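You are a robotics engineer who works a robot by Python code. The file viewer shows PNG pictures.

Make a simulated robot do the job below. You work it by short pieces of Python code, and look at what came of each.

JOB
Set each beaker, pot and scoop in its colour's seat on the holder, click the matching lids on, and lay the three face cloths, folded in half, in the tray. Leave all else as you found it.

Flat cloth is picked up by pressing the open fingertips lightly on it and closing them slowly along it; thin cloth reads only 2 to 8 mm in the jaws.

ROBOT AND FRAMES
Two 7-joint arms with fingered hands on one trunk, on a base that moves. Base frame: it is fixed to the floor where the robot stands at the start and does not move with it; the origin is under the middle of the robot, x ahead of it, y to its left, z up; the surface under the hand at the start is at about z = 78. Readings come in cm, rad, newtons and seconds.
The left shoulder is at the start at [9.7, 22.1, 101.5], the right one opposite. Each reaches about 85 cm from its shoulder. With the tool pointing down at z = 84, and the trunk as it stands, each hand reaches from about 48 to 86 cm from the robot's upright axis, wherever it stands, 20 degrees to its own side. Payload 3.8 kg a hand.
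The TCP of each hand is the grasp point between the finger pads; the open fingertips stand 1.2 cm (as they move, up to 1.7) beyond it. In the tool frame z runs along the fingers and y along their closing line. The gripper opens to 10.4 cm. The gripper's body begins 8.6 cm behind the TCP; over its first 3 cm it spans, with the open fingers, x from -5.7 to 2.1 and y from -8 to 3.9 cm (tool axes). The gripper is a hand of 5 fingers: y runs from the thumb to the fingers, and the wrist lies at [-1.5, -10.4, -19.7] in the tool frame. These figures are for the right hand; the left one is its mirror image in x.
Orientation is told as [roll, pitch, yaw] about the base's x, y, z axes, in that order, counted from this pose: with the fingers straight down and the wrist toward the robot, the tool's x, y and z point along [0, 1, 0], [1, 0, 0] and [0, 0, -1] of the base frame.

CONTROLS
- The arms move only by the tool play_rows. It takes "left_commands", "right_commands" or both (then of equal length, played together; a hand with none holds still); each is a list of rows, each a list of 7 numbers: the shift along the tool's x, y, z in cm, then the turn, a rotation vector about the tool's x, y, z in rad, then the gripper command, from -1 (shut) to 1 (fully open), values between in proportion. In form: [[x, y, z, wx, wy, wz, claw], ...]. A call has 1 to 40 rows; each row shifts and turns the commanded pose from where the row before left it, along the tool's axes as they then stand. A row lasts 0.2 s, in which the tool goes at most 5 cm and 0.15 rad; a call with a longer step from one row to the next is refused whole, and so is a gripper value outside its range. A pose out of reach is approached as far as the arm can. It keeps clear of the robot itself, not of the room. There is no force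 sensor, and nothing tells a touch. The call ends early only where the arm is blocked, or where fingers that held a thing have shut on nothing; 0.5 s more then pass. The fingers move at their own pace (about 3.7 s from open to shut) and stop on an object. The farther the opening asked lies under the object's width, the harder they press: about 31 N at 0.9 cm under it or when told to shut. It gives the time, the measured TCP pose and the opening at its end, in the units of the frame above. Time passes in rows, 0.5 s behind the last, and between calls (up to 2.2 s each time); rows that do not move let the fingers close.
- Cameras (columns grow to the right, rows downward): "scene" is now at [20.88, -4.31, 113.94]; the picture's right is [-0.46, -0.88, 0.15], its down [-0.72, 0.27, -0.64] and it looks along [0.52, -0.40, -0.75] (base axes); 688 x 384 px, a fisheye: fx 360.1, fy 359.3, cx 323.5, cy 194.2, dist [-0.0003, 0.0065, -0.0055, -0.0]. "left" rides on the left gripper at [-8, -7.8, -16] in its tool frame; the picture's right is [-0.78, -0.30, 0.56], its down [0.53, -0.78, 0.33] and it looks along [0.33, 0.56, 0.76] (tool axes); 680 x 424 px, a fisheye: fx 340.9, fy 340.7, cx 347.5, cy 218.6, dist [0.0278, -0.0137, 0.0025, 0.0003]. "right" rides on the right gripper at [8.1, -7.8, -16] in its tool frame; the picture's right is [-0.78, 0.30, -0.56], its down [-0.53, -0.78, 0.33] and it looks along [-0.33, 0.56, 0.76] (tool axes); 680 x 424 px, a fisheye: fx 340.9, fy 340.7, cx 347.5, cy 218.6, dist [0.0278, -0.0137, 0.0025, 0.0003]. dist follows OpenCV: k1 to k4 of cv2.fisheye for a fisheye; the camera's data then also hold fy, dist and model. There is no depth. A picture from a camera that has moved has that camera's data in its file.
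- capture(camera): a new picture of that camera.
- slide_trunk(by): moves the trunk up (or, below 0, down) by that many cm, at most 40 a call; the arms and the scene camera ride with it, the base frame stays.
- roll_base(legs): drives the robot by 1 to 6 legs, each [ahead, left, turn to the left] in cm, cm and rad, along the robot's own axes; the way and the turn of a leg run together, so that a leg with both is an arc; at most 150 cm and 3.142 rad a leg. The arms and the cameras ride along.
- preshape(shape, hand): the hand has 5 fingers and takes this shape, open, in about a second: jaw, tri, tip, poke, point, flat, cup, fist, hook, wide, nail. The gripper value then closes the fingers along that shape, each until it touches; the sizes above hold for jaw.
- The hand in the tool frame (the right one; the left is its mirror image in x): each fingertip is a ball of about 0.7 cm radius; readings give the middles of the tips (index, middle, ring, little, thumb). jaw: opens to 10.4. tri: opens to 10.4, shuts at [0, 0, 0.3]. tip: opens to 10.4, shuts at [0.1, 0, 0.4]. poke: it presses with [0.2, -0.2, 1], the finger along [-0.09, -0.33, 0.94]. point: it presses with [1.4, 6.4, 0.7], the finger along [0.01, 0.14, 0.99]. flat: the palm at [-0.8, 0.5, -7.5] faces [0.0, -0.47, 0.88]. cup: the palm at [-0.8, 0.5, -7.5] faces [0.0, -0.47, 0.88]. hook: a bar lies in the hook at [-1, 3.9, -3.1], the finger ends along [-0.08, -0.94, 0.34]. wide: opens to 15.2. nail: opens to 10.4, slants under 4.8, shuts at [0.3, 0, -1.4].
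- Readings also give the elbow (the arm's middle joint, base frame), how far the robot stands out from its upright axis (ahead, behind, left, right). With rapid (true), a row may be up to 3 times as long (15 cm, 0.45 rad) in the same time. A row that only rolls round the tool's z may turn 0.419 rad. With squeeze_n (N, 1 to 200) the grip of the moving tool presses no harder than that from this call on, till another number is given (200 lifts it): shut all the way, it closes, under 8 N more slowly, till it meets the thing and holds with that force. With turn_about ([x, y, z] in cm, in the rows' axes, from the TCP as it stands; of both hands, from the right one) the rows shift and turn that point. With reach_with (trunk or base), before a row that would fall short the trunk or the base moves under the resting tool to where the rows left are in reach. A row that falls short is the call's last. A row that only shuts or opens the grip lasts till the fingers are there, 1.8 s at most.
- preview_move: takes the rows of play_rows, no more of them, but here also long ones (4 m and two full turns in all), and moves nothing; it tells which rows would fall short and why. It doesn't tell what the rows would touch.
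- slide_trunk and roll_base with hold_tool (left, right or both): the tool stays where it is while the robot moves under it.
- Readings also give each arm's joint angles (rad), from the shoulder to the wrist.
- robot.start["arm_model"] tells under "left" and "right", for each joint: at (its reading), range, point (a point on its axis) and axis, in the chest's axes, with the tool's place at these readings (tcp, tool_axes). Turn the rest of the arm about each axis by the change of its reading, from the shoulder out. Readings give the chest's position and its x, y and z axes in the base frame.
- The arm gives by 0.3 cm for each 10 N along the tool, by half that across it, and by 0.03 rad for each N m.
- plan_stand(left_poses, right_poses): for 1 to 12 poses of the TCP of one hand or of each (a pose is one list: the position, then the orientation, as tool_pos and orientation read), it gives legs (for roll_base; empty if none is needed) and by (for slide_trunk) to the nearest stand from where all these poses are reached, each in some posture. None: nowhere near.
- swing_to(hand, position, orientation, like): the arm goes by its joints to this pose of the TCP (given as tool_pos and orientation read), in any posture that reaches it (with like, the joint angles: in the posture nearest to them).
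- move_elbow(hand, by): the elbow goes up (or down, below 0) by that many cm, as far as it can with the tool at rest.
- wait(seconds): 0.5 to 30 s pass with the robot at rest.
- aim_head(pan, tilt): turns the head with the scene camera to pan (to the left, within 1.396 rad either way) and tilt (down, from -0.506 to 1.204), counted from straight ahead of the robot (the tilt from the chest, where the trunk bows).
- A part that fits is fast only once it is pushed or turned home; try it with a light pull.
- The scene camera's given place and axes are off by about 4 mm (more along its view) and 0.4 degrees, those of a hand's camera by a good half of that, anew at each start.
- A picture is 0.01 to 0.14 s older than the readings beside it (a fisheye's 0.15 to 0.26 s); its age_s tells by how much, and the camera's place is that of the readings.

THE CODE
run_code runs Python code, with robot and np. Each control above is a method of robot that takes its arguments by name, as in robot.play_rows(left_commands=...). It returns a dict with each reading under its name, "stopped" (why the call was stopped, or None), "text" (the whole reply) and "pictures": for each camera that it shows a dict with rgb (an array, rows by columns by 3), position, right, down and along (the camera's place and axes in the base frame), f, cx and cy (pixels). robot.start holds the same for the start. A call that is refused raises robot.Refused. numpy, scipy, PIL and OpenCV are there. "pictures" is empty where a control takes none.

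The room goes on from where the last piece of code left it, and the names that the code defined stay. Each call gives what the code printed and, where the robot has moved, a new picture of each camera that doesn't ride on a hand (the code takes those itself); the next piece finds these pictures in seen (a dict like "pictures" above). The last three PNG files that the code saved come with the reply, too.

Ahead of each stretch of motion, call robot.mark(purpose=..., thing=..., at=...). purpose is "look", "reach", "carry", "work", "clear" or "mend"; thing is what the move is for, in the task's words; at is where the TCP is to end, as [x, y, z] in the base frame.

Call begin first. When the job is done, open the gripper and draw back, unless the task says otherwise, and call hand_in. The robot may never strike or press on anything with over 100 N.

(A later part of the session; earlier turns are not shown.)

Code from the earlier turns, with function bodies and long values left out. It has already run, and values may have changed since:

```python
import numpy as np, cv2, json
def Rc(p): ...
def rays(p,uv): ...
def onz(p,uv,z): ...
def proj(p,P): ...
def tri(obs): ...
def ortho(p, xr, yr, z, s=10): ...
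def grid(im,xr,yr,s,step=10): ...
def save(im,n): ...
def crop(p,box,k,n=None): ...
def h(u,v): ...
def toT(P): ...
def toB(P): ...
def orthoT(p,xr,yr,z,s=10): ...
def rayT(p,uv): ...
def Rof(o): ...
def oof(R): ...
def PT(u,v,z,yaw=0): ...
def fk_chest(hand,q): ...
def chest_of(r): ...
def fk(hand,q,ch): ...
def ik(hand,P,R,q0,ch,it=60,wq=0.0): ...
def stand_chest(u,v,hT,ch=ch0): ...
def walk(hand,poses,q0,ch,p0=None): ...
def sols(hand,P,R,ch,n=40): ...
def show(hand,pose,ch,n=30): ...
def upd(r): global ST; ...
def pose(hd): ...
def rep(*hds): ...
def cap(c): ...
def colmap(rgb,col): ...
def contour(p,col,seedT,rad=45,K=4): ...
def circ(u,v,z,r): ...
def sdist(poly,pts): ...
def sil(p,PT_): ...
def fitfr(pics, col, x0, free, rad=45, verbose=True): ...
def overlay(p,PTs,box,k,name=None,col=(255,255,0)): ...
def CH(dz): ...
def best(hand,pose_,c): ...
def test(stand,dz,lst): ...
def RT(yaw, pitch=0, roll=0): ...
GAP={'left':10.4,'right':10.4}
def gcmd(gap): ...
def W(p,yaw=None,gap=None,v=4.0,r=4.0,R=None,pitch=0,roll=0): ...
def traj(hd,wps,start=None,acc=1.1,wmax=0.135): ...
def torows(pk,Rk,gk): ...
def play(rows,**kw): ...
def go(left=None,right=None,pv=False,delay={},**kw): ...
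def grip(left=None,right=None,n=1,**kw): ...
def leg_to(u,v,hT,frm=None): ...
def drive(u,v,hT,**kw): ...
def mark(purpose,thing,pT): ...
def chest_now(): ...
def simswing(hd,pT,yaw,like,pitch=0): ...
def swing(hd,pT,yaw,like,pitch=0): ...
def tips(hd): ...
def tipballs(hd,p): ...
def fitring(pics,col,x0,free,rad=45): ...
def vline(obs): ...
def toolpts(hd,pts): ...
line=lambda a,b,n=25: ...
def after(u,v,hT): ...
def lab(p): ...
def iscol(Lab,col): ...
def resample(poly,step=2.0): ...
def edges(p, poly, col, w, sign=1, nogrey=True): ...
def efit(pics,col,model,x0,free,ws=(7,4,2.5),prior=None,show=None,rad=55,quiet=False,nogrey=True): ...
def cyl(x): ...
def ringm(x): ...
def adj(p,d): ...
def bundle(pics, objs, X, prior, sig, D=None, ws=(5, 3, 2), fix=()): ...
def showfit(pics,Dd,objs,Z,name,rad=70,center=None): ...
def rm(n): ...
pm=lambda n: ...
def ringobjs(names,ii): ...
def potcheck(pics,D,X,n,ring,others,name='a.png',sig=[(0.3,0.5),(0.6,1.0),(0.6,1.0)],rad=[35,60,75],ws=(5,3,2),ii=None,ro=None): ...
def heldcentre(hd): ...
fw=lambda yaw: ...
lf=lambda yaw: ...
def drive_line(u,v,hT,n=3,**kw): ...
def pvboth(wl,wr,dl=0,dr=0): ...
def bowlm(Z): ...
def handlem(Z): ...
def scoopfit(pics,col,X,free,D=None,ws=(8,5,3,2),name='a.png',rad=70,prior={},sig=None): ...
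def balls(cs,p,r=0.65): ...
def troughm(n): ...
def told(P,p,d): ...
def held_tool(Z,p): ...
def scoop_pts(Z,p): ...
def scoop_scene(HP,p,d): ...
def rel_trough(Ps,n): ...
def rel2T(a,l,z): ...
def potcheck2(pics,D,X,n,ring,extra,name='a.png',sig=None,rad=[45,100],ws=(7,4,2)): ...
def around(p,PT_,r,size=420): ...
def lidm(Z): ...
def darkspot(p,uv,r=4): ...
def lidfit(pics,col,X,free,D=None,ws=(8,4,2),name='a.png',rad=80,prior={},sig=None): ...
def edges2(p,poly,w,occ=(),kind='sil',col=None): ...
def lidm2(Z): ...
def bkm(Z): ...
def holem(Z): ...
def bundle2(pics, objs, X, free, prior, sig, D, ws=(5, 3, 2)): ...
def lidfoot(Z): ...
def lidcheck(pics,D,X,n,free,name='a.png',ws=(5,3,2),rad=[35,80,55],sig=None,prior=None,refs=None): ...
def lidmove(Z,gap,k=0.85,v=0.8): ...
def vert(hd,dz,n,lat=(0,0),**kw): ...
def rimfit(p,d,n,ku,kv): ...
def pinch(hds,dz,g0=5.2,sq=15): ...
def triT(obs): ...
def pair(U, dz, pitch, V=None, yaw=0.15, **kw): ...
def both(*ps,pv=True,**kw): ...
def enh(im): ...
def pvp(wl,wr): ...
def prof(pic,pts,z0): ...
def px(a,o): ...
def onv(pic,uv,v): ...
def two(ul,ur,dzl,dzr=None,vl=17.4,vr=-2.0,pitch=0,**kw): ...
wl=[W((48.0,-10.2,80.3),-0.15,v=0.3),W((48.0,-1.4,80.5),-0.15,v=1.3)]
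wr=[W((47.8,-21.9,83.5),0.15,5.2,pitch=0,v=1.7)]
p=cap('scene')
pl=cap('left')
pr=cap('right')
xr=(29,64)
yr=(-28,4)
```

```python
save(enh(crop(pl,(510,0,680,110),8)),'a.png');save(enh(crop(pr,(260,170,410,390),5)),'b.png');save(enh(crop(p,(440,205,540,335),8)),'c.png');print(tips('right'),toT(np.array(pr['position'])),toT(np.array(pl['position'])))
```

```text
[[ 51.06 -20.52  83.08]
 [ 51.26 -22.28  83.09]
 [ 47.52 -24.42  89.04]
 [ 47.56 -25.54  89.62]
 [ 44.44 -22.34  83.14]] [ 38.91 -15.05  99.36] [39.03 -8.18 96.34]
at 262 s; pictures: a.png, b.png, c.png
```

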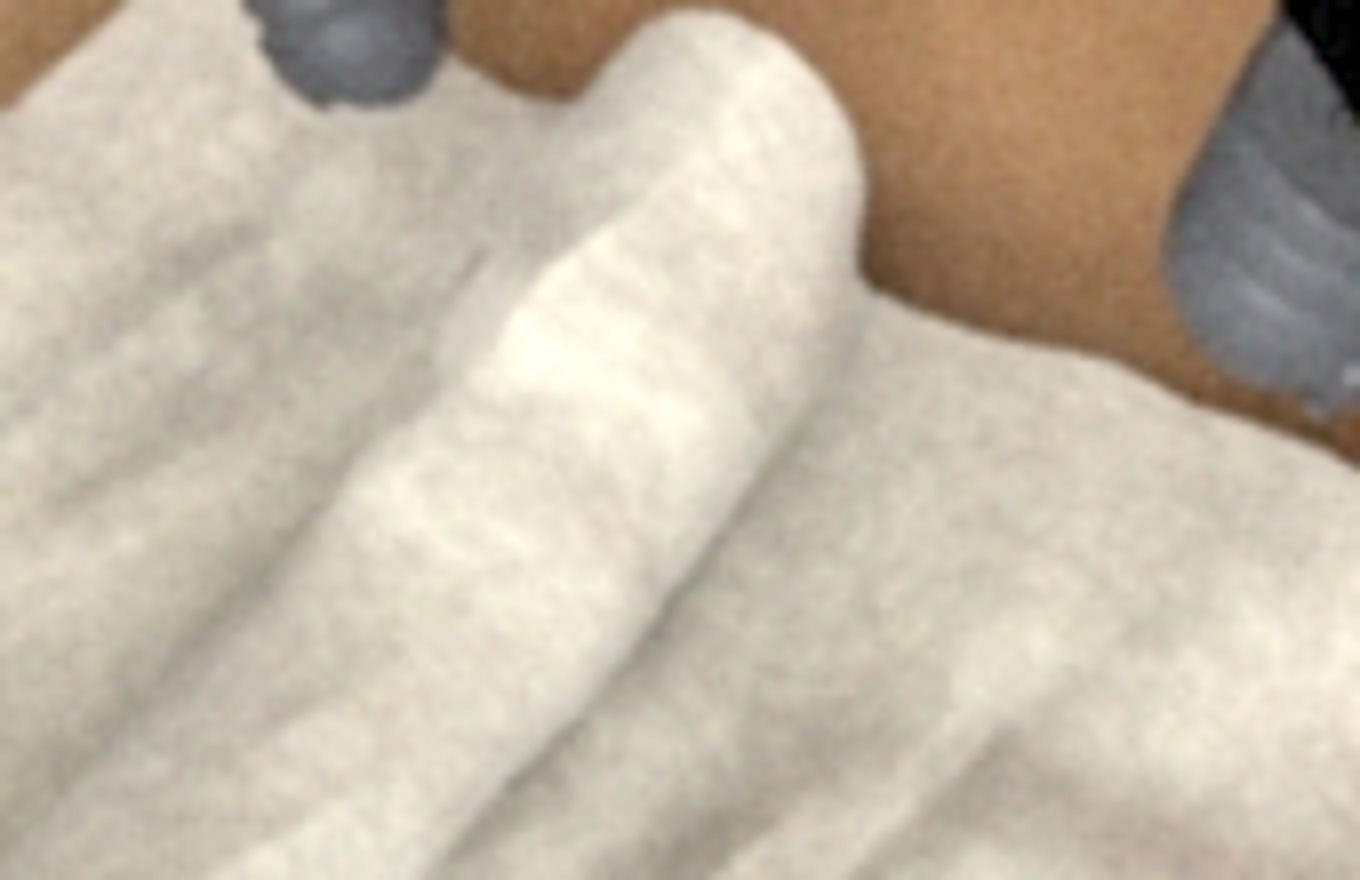

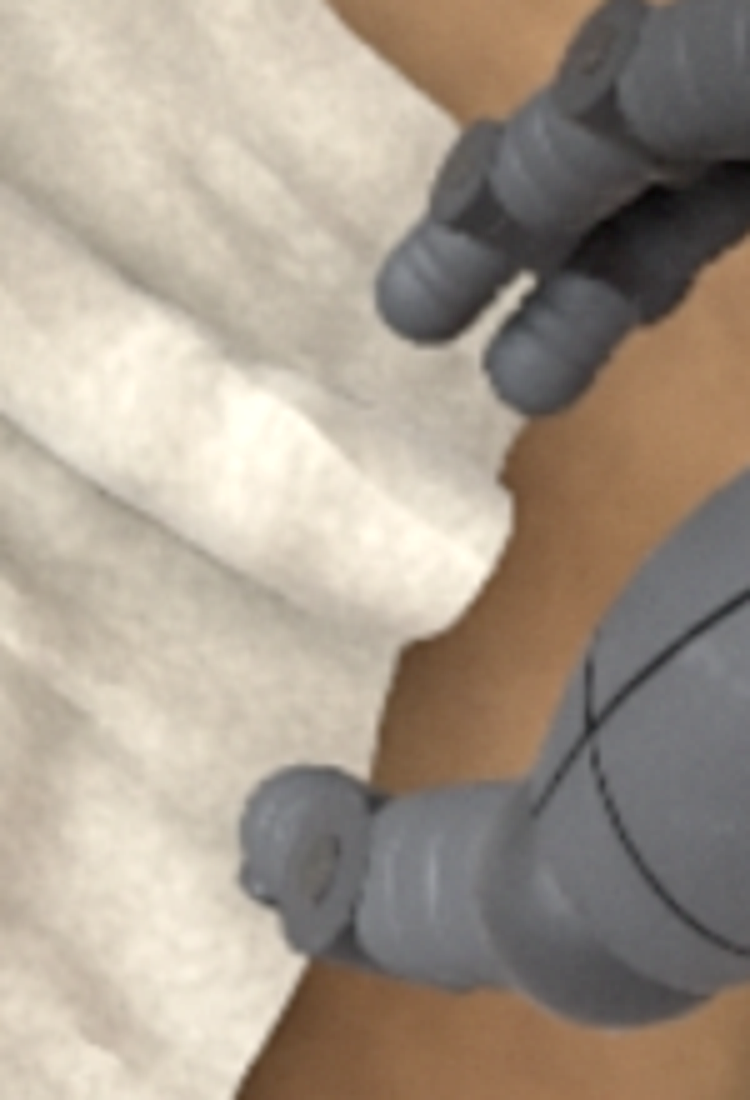

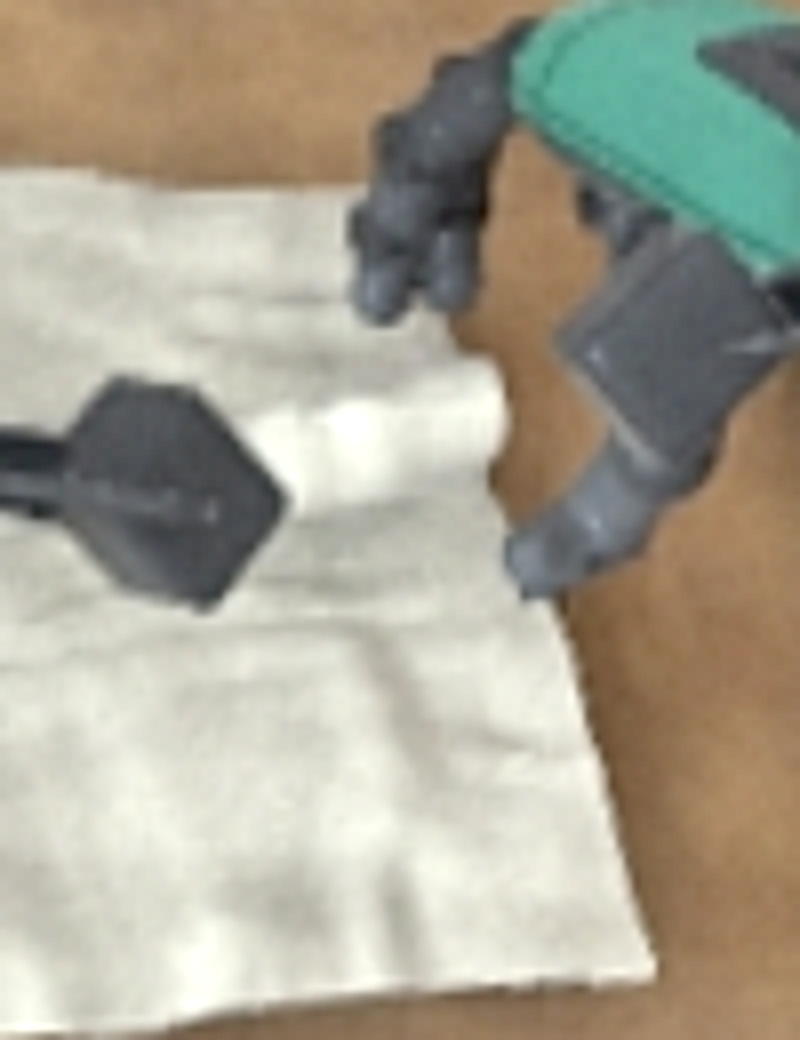

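```python
A=[(450,60),(520,95),(575,100),(620,45),(690,10),(760,25),(835,95),(865,180),(860,275),(960,325),(1100,358),(1200,405),(1355,470)]
for v in (-25.0,):
    P=np.array([onv(pl,(510+a/8,b/8),v) for a,b in A]);print(P.tolist(),np.cumsum(np.linalg.norm(np.diff(P,axis=0),axis=1)).round(1))
print([toT(onz(pl,(510+a/8,b/8),78.7)).round(1).tolist() for a,b in A])
B=[(528,420),(500,478),(514,505),(505,550),(470,600),(440,633),(400,648),(372,780),(305,965),(237,1098)]
print([toT(onz(pr,(260+a/5,170+b/5),79.2)).round(1).tolist() for a,b in B])
print([onv(pr,(260+a/5,170+b/5),-23.9).tolist() for a,b in B])
C=[(365,188),(450,330),(460,352),(498,362),(510,420),(490,470),(555,600),(657,975),(150,187),(200,1020)]
print([toT(onz(p,(440+a/8,205+b/8),78.3)).round(1).tolist() for a,b in C])
```

```text
[[54.0, -25.0, 78.9], [53.2, -25.0, 78.8], [52.6, -25.0, 79.1], [52.0, -25.0, 80.0], [51.1, -25.0, 80.8], [50.4, -25.0, 81.0], [49.7, -25.0, 80.6], [49.4, -25.0, 79.8], [49.5, -25.0, 78.7], [48.5, -25.0, 78.8], [47.1, -25.0, 79.4], [46.1, -25.0, 79.5], [44.7, -25.0, 79.8]] [ 0.8  1.5  2.6  3.8  4.5  5.3  6.2  7.3  8.3  9.8 10.8 12.2]
[[54.2, -25.2, 78.7], [53.3, -25.1, 78.7], [52.9, -25.4, 78.7], [53.0, -26.3, 78.7], [52.8, -27.2, 78.7], [52.1, -27.5, 78.7], [51.0, -27.0, 78.7], [50.1, -26.2, 78.7], [49.5, -25.0, 78.7], [48.5, -25.1, 78.7], [47.4, -25.6, 78.7], [46.5, -25.8, 78.7], [45.1, -26.2, 78.7]]
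[[53.4, -24.4, 79.2], [52.3, -24.4, 79.2], [52.1, -24.8, 79.2], [51.3, -25.0, 79.2], [50.3, -24.9, 79.2], [49.5, -24.7, 79.2], [49.0, -24.2, 79.2], [47.1, -24.8, 79.2], [44.3, -25.1, 79.2], [42.3, -25.2, 79.2]]
[[52.6, -23.9, 80.3], [51.5, -23.9, 80.3], [50.8, -23.9, 81.1], [49.9, -23.9, 81.5], [49.1, -23.9, 81.2], [48.7, -23.9, 80.9], [48.6, -23.9, 79.9], [46.3, -23.9, 81.0], [43.7, -23.9, 81.7], [41.9, -23.9, 81.7]]
[[56.7, -23.9, 78.3], [52.6, -25.0, 78.3], [52.0, -25.1, 78.3], [51.7, -26.0, 78.3], [50.1, -25.8, 78.3], [48.8, -24.9, 78.3], [45.5, -25.6, 78.3], [36.5, -25.7, 78.3], [56.9, -18.3, 78.3], [36.7, -15.3, 78.3]]
at 262 s; pictures: none, as the robot has not moved
```

```python
def thumb_at(u,v,z,pitch,**kw):
    R=RT(0.15,pitch,0);P=toB([u,v,z])-R@np.array([0,-2.62,0.18]);return W(toT(P),0.15,3.8,pitch=pitch,**kw)
mark('work','white face cloth',(46.3,-22.2,79.8))
wr=[thumb_at(47.4,-22.6,80.6,0.33,v=1.0),thumb_at(47.4,-22.6,79.35,0.33,v=0.45),thumb_at(43.7,-22.6,79.35,0.33,v=0.6)]
go(right=wr,pv=True)
go(right=wr);rep('right');print(tips('right'))
p=cap('scene');pl=cap('left');pr=cap('right')
xr=(29,64);yr=(-28,4)
save(np.hstack([grid(orthoT(pl,xr,yr,78.7,14),xr,yr,14,5),grid(orthoT(pr,xr,yr,79.2,14),xr,yr,14,5),grid(orthoT(p,xr,yr,78.3,14),xr,yr,14,5)]),'o.png')
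save(np.hstack([pl['rgb'],pr['rgb']]),'h.png')
```

```text
Traceback (most recent call last):
  File "code120", line 4, in <module>
    wr=[thumb_at(47.4,-22.6,80.6,0.33,v=1.0),thumb_at(47.4,-22.6,79.35,0.33,v=0.45),thumb_at(43.7,-22.6,79.35,0.33,v=0.6)]
        ~~~~~~~~^^^^^^^^^^^^^^^^^^^^^^^^^^^^
TypeError: thumb_at() got multiple values for argument 'v'
at 262 s; pictures: none, as the robot has not moved
```

```python
def thumb_at(P3,pitch,**kw):
    R=RT(0.15,pitch,0);P=toB(P3)-R@np.array([0,-2.62,0.18]);return W(toT(P),0.15,3.8,pitch=pitch,**kw)
wr=[thumb_at((47.4,-22.6,80.6),0.33,v=1.0),thumb_at((47.4,-22.6,79.35),0.33,v=0.45),thumb_at((43.7,-22.6,79.35),0.33,v=0.6)]
print([toT(w['p']) for w in wr])
t=robot.preview_move(right_commands=torows(*traj('right',wr)))['text'];print(t)
if 'every row' in t:
    go(right=wr);rep('right');print(tips('right'))
p=cap('scene');pl=cap('left');pr=cap('right')
xr=(29,64);yr=(-28,4)
save(np.hstack([grid(orthoT(pl,xr,yr,78.7,14),xr,yr,14,5),grid(orthoT(pr,xr,yr,79.2,14),xr,yr,14,5),grid(orthoT(p,xr,yr,78.3,14),xr,yr,14,5)]),'o.png')
save(np.hstack([pl['rgb'],pr['rgb']]),'h.png')
```

```text
[array([ 49.79, -22.24,  81.62]), array([ 49.79, -22.24,  80.37]), array([ 46.09, -22.24,  80.37])]
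every row is in reach
right fingertips at the last pose, as now bent (base frame): [[35.3, -40.1, 81.0], [34.8, -41.8, 81.0], [28.9, -41.7, 85.4], [28.3, -42.7, 85.9], [29.0, -39.1, 79.0]]
t 265.1 base T [5.45 6.21] 0.013 chest z 117.06 out [48.0, 38.0, 34.0, 48.0]
right T [ 46.2  -22.3   80.53] rpy 0.000 -0.326 0.150 gap 3.96 elbow [ -1.61 -34.14  96.79] q [-0.55  0.65  0.21  2.31  0.43 -0.66  0.24]
[[ 48.69 -21.15  80.96]
 [ 48.88 -22.8   81.02]
 [ 44.18 -25.21  85.58]
 [ 44.02 -26.26  86.11]
 [ 43.86 -22.67  79.45]]
at 265 s; pictures: scene, o.png, h.png
```

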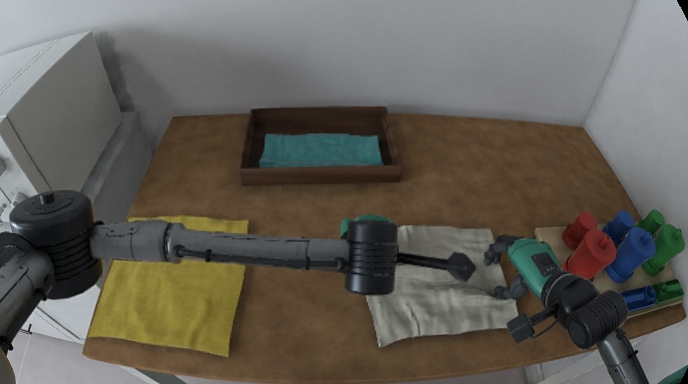

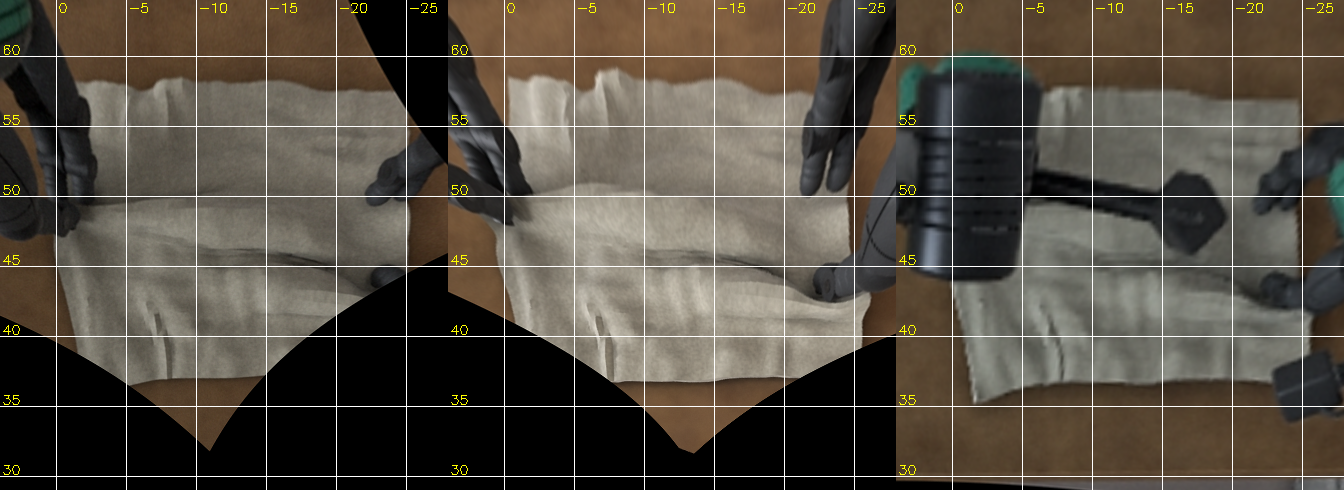

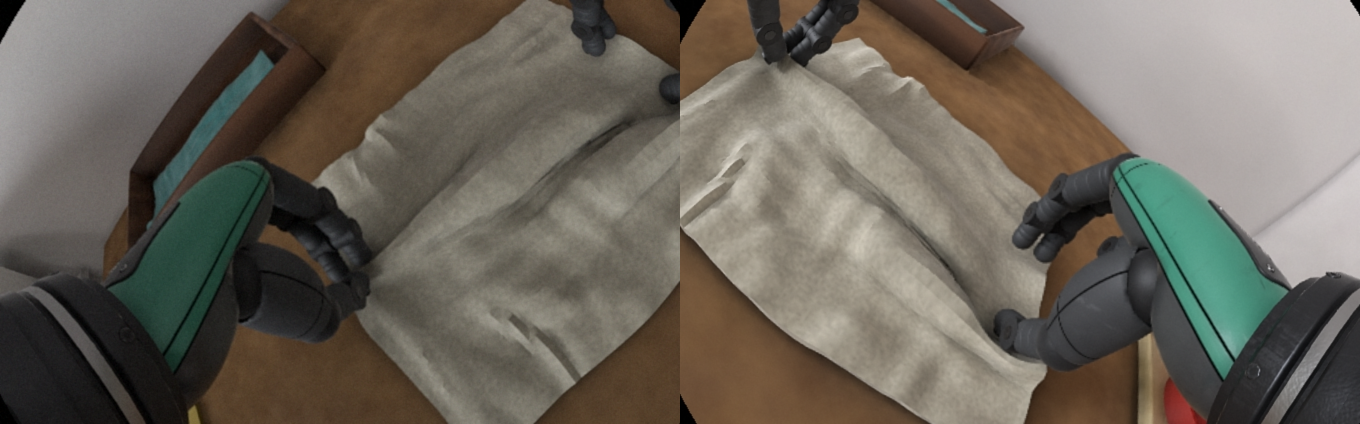

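```python
mark('reach','white face cloth',(46.3,-22.2,79.65))
go(right=[thumb_at((43.7,-22.6,79.35),0.04,v=0.5,r=1.5)]);rep('right');print(tips('right'))
pinch(['right'],{'right':0.03},g0=3.8)
p=cap('scene');pl=cap('left');pr=cap('right')
save(np.hstack([grid(orthoT(pl,xr,yr,78.7,14),xr,yr,14,5),grid(orthoT(pr,xr,yr,79.2,14),xr,yr,14,5),grid(orthoT(p,xr,yr,78.3,14),xr,yr,14,5)]),'o.png')
save(np.hstack([pl['rgb'],pr['rgb']]),'h.png')
save(np.hstack([enh(crop(pl,(510,0,680,170),4)),enh(crop(pr,(240,200,410,370),4))]),'a.png')
```

```text
t 266.8 base T [5.45 6.21] 0.013 chest z 117.06 out [48.0, 38.0, 34.0, 51.0]
right T [ 46.4  -22.12  79.81] rpy 0.000 -0.045 0.153 gap 3.89 elbow [  4.57 -36.85  96.82] q [-0.31  0.79  0.1   2.25  0.56 -1.04  0.31]
[[ 48.9  -20.97  79.49]
 [ 49.12 -22.61  79.57]
 [ 45.87 -24.82  85.33]
 [ 45.88 -25.84  85.93]
 [ 43.77 -22.42  79.38]]
t 270.5 base T [5.46 6.2 ] 0.013 chest z 117.06 out [48.0, 38.0, 34.0, 51.0]
right T [ 46.27 -22.2   79.59] rpy 0.000 -0.049 0.154 gap 1.25 elbow [  4.45 -36.79  96.82] q [-0.32  0.79  0.1   2.25  0.56 -1.03  0.3 ]
[[0.79, 1.2, 0.27], [-0.78, 1.18, 0.23], [-2.54, -0.41, -6.49], [-3.68, -0.56, -7.05], [0.1, -0.38, 0.01]]
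at 270 s; pictures: scene, o.png, h.png, a.png
```

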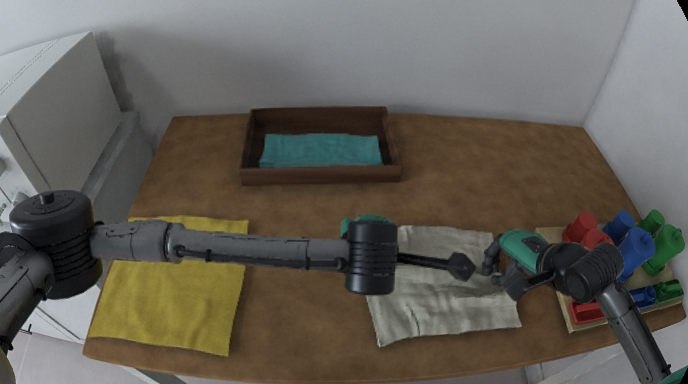

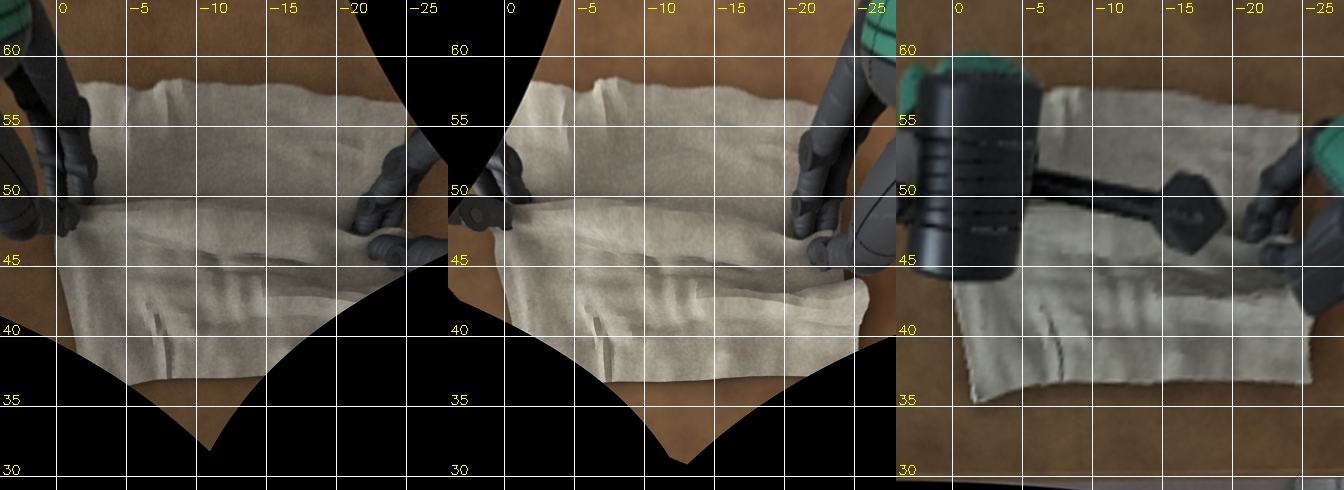

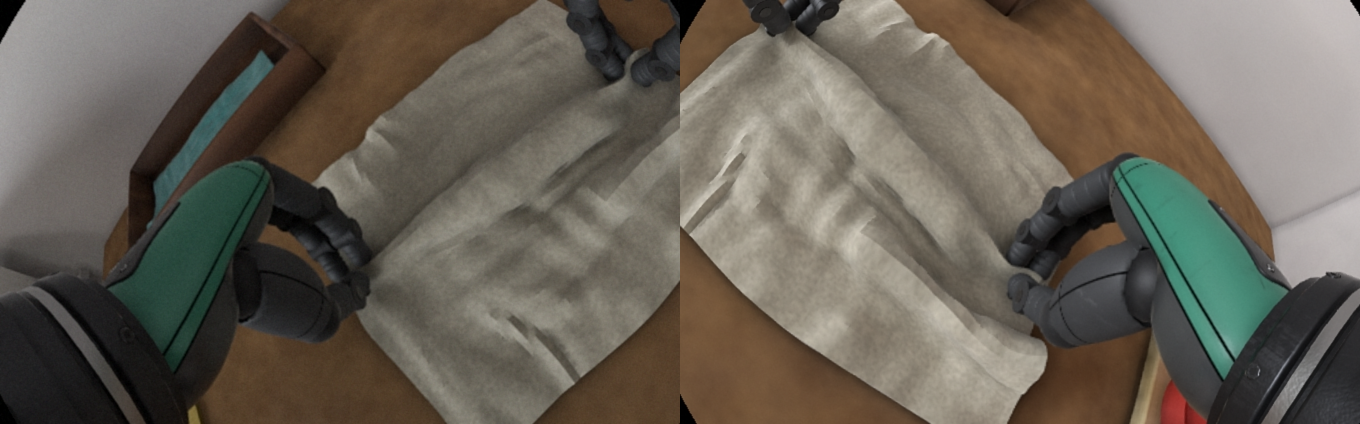

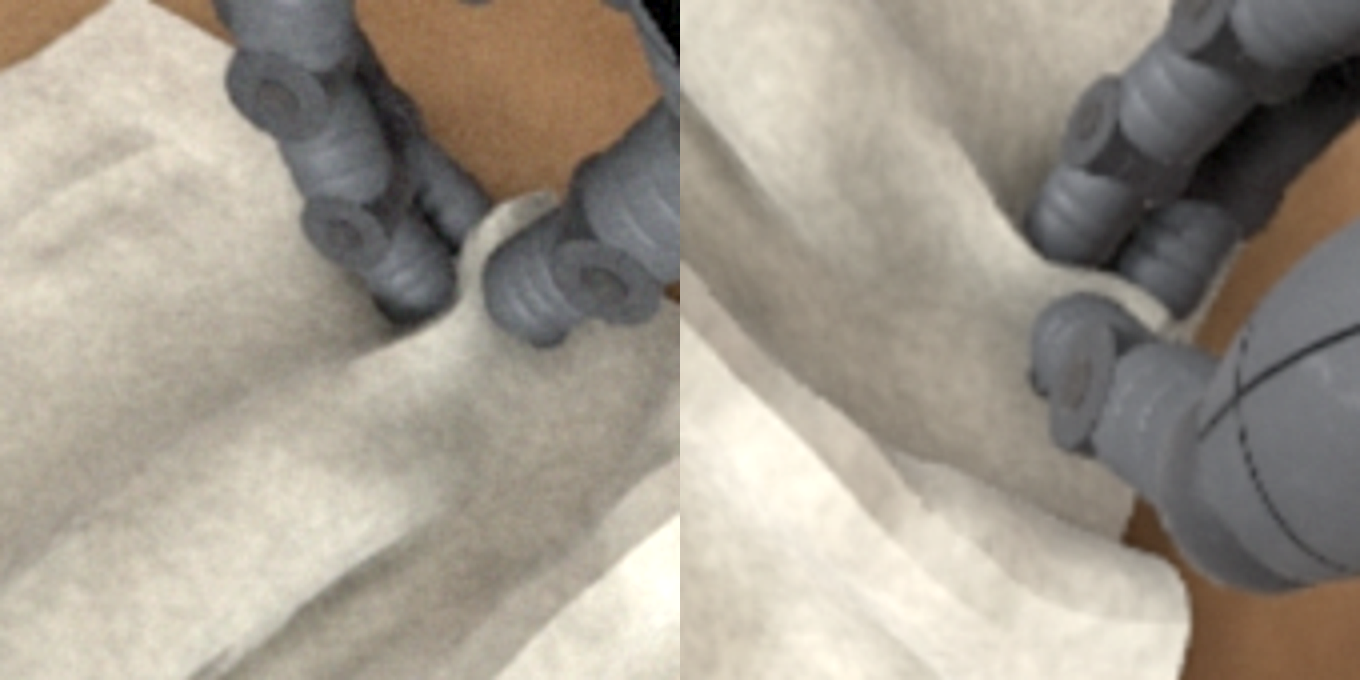

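```python
HALF=(10.7,-9.95)
mark('carry','white face cloth',(84.0,7.9,98.5))
a=(W((48.0,-1.4,82.5),-0.15,v=0.6),W((46.6,-22.15,82.2),0.15,pitch=0.04,v=0.65))
ok=both(a,pair(49,10,0.15,V=-11.5,v=2.0),pair(56,18,0.28,V=-7.5,v=2.6),pair(70,19.3,0.36,V=2,v=3.2),pair(83.5,18.6,0.42,v=2.2))
p=cap('scene');pl=cap('left');pr=cap('right')
save(crop(p,(200,20,460,200),5),'s.png')
save(np.hstack([pl['rgb'],pr['rgb']]),'h.png')
```

```text
t 276.1 base T [5.45 6.21] 0.013 chest z 117.09 out [82.0, 38.0, 39.0, 34.0]
left T [83.29 18.79 98.35] rpy 0.003 -0.417 -0.112 gap 1.16 elbow [ 37.06  37.95 112.41] q [ 1.52  0.42 -1.39  1.03  0.7  -0.69  0.8 ]
right T [83.82 -1.74 98.15] rpy 0.004 -0.409 0.187 gap 0.92 elbow [ 36.89 -17.7  104.69] q [ 1.19  0.13 -0.57  0.96  0.33 -0.85  0.28]
at 277 s; pictures: scene, s.png, h.png
```

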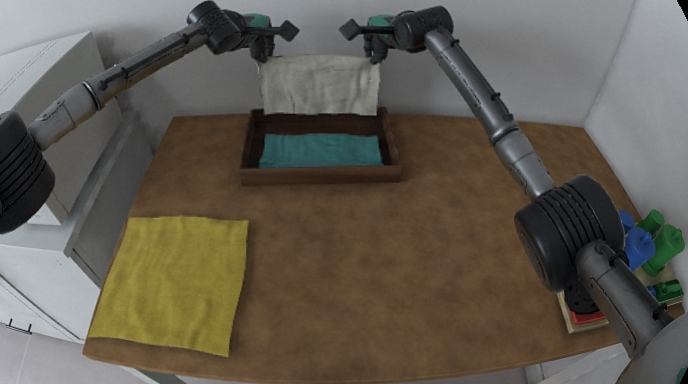

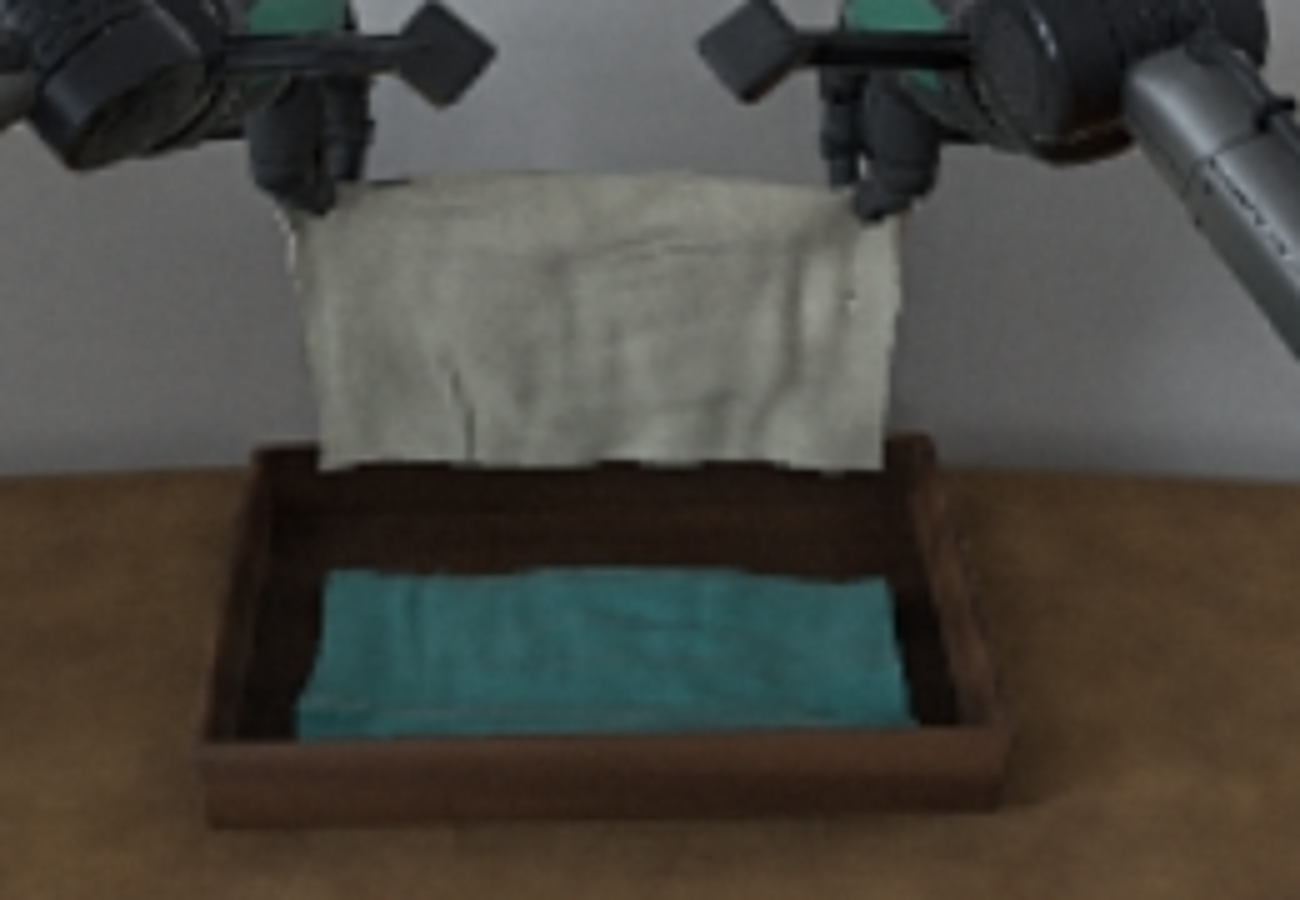

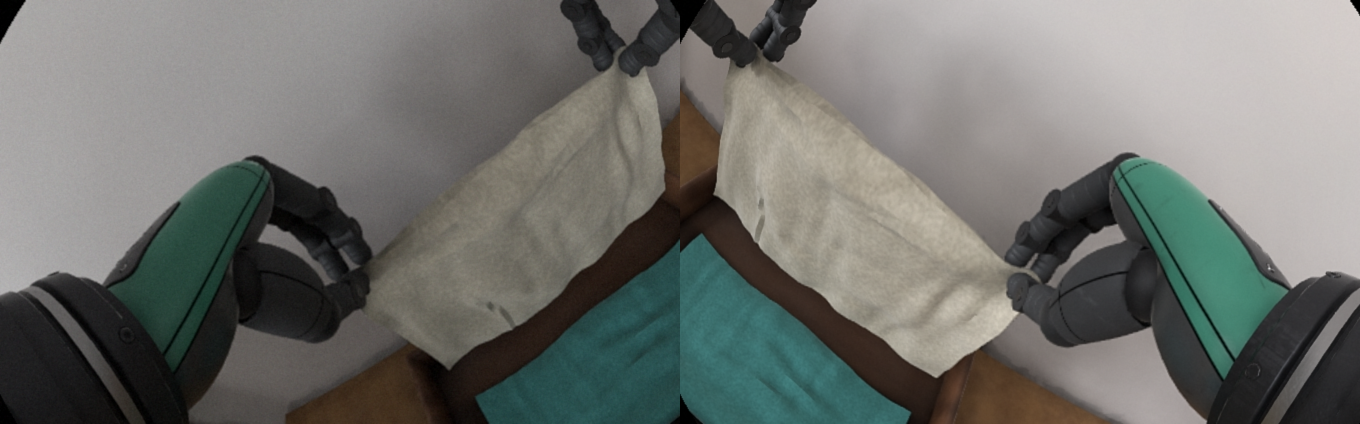

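```python
triT([(p,(264.4,114.4)),(pl,(452,368))]);triT([(p,(376.4,114)),(pr,(260,377))])
triT([(p,(264.4,114.4)),(pr,(36,195))]);triT([(p,(376.4,114)),(pl,(665,190))])
print(tips('left'),tips('right'))
save(np.hstack([enh(crop(pl,(340,30,680,380),2)),enh(crop(pr,(20,30,360,380),2))]),'a.png')
```

```text
[83.71 19.81 83.76] [[np.float64(1.5), np.float64(0.3)], [np.float64(-3.7), np.float64(1.7)]]
[84.45 -4.35 83.5 ] [[np.float64(-1.2), np.float64(0.3)], [np.float64(2.9), np.float64(1.1)]]
[82.04 20.04 85.37] [[np.float64(-1.3), np.float64(-1.3)], [np.float64(0.5), np.float64(4.8)]]
[84.11 -4.75 84.15] [[np.float64(1.0), np.float64(-1.1)], [np.float64(-0.4), np.float64(3.9)]]
[[ 84.48  17.75  98.56]
 [ 84.61  19.53  98.58]
 [ 80.57  21.63 104.17]
 [ 80.37  22.84 104.64]
 [ 83.04  18.64  98.23]] [[ 84.79  -0.73  98.19]
 [ 85.01  -2.44  98.19]
 [ 81.39  -4.81 103.93]
 [ 81.25  -6.   104.38]
 [ 83.46  -1.7   97.99]]
at 277 s; pictures: a.png
```

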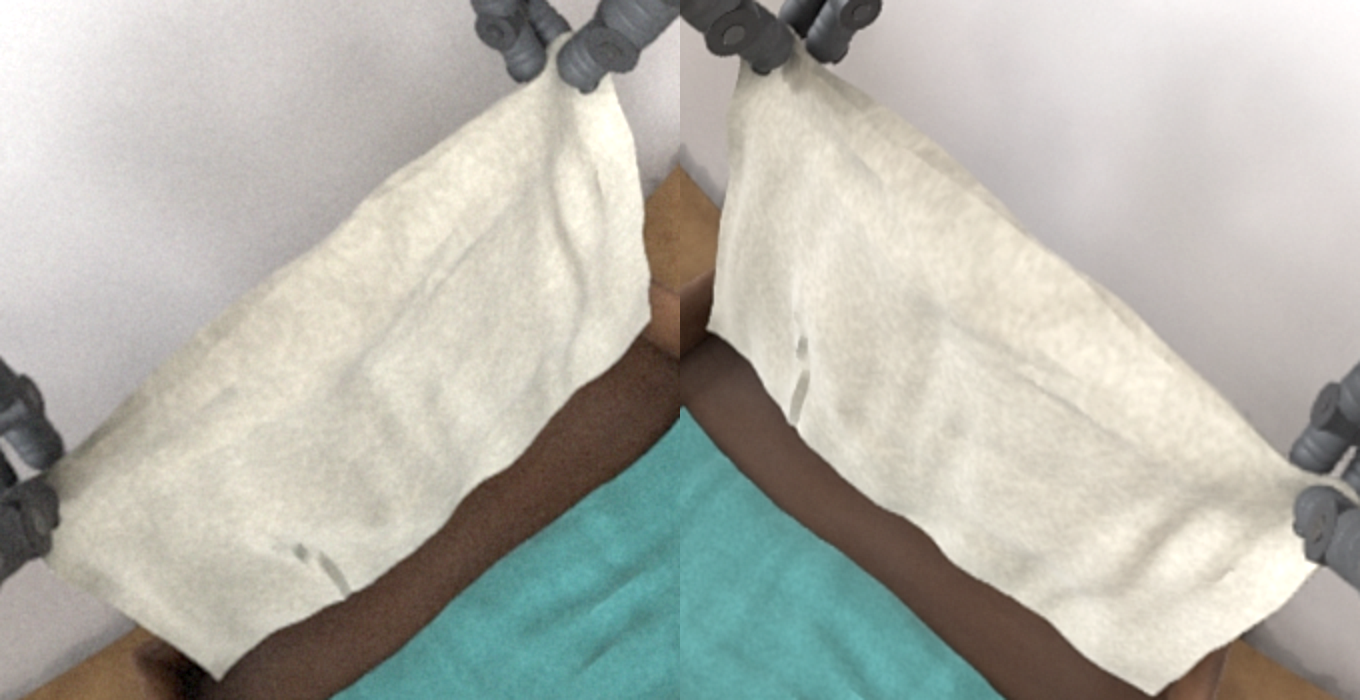

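```python
both(pair(84.9,14.2,0.42,v=1.3),pair(84.8,13.3,0.42,v=0.8),pair(83.4,12.2,0.40,v=0.8),pair(82.8,10.0,0.38,v=1.0),pair(79.6,7.3,0.30,v=1.1))
p=cap('scene');pl=cap('left');pr=cap('right')
xr=(66,92);yr=(-11,27)
save(np.hstack([enh(crop(pl,(320,0,660,340),2)),enh(crop(pr,(30,0,370,340),2))]),'a.png')
save(enh(crop(p,(230,90,420,190),7)),'s.png')
save(enh(np.hstack([grid(orthoT(pl,xr,yr,79.7,18),xr,yr,18,5),grid(orthoT(pr,xr,yr,80.2,18),xr,yr,18,5)])),'o.png')
```

```text
t 280.0 base T [5.45 6.21] 0.013 chest z 117.08 out [79.0, 38.0, 39.0, 34.0]
left T [79.34 18.58 86.93] rpy 0.002 -0.298 -0.115 gap 1.16 elbow [ 35.86  38.35 108.19] q [ 1.37  0.44 -1.44  1.08  0.62 -0.67  0.89]
right T [79.98 -2.09 87.15] rpy -0.001 -0.307 0.185 gap 0.89 elbow [ 34.16 -18.77  99.99] q [ 1.    0.17 -0.62  1.03  0.29 -0.81  0.34]
at 280 s; pictures: scene, a.png, s.png, o.png
```

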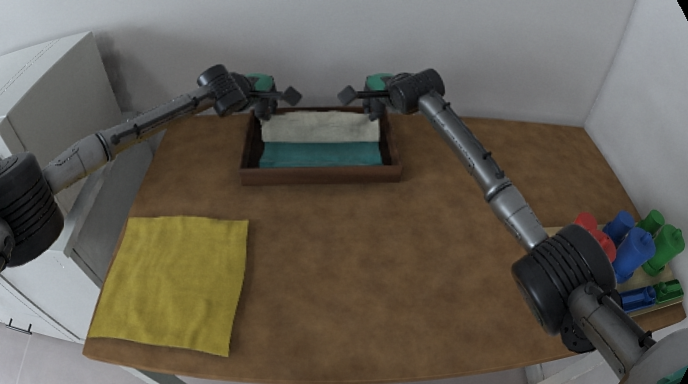

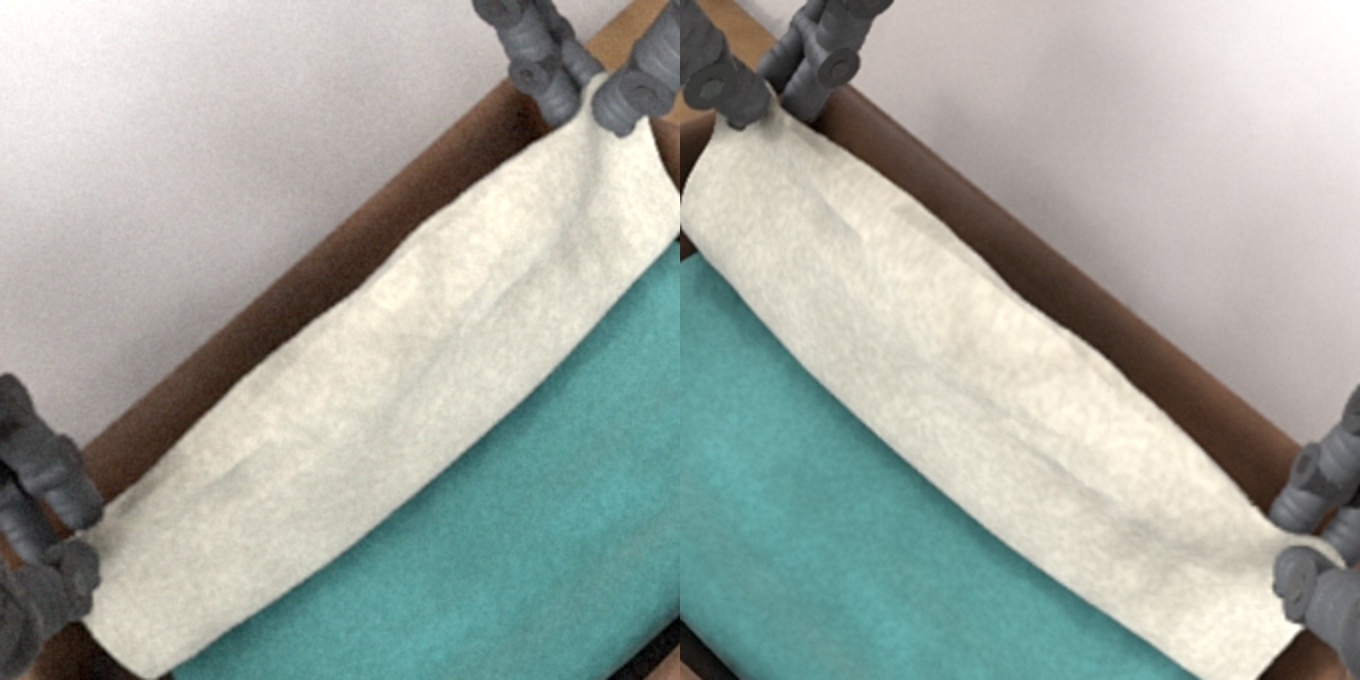

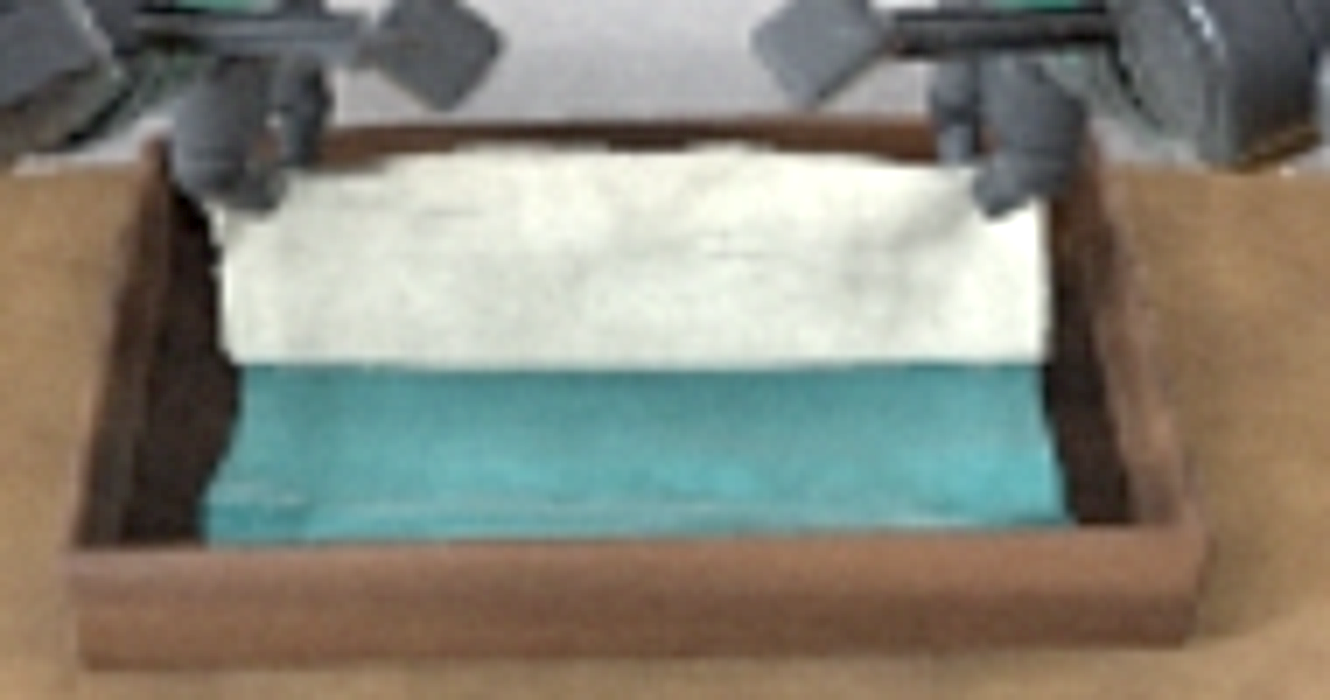

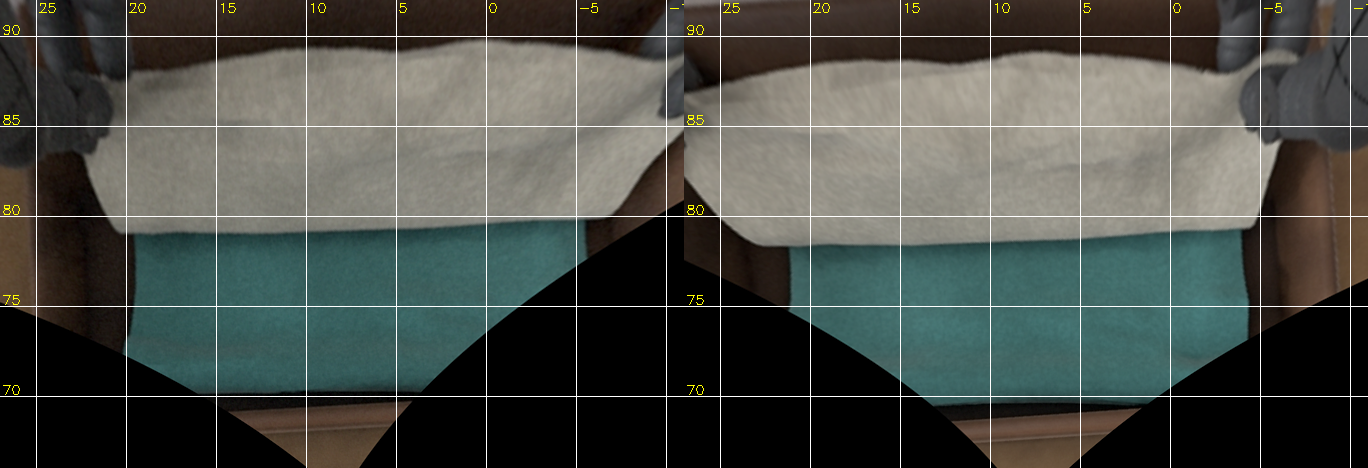

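```python
both(pair(77.2,5.2,0.18,v=1.0),pair(75.5,3.7,0.10,v=0.8))
p=cap('scene');pl=cap('left');pr=cap('right')
save(np.hstack([enh(crop(pl,(320,0,660,340),2)),enh(crop(pr,(30,0,370,340),2))]),'a.png')
save(enh(crop(p,(230,90,420,190),7)),'s.png')
save(enh(np.hstack([grid(orthoT(pl,xr,yr,79.7,18),xr,yr,18,5),grid(orthoT(pr,xr,yr,80.2,18),xr,yr,18,5)])),'o.png')
```

```text
t 282.1 base T [5.45 6.21] 0.013 chest z 117.05 out [75.0, 38.0, 39.0, 34.0]
left T [75.32 18.5  83.34] rpy -0.005 -0.105 -0.119 gap 1.16 elbow [ 35.76  38.74 108.2 ] q [ 1.37  0.45 -1.48  1.11  0.83 -0.79  0.78]
right T [75.75 -2.12 83.46] rpy 0.000 -0.105 0.187 gap 0.89 elbow [ 33.68 -18.9   99.29] q [ 0.97  0.17 -0.63  1.06  0.36 -1.01  0.32]
at 282 s; pictures: scene, a.png, s.png, o.png
```

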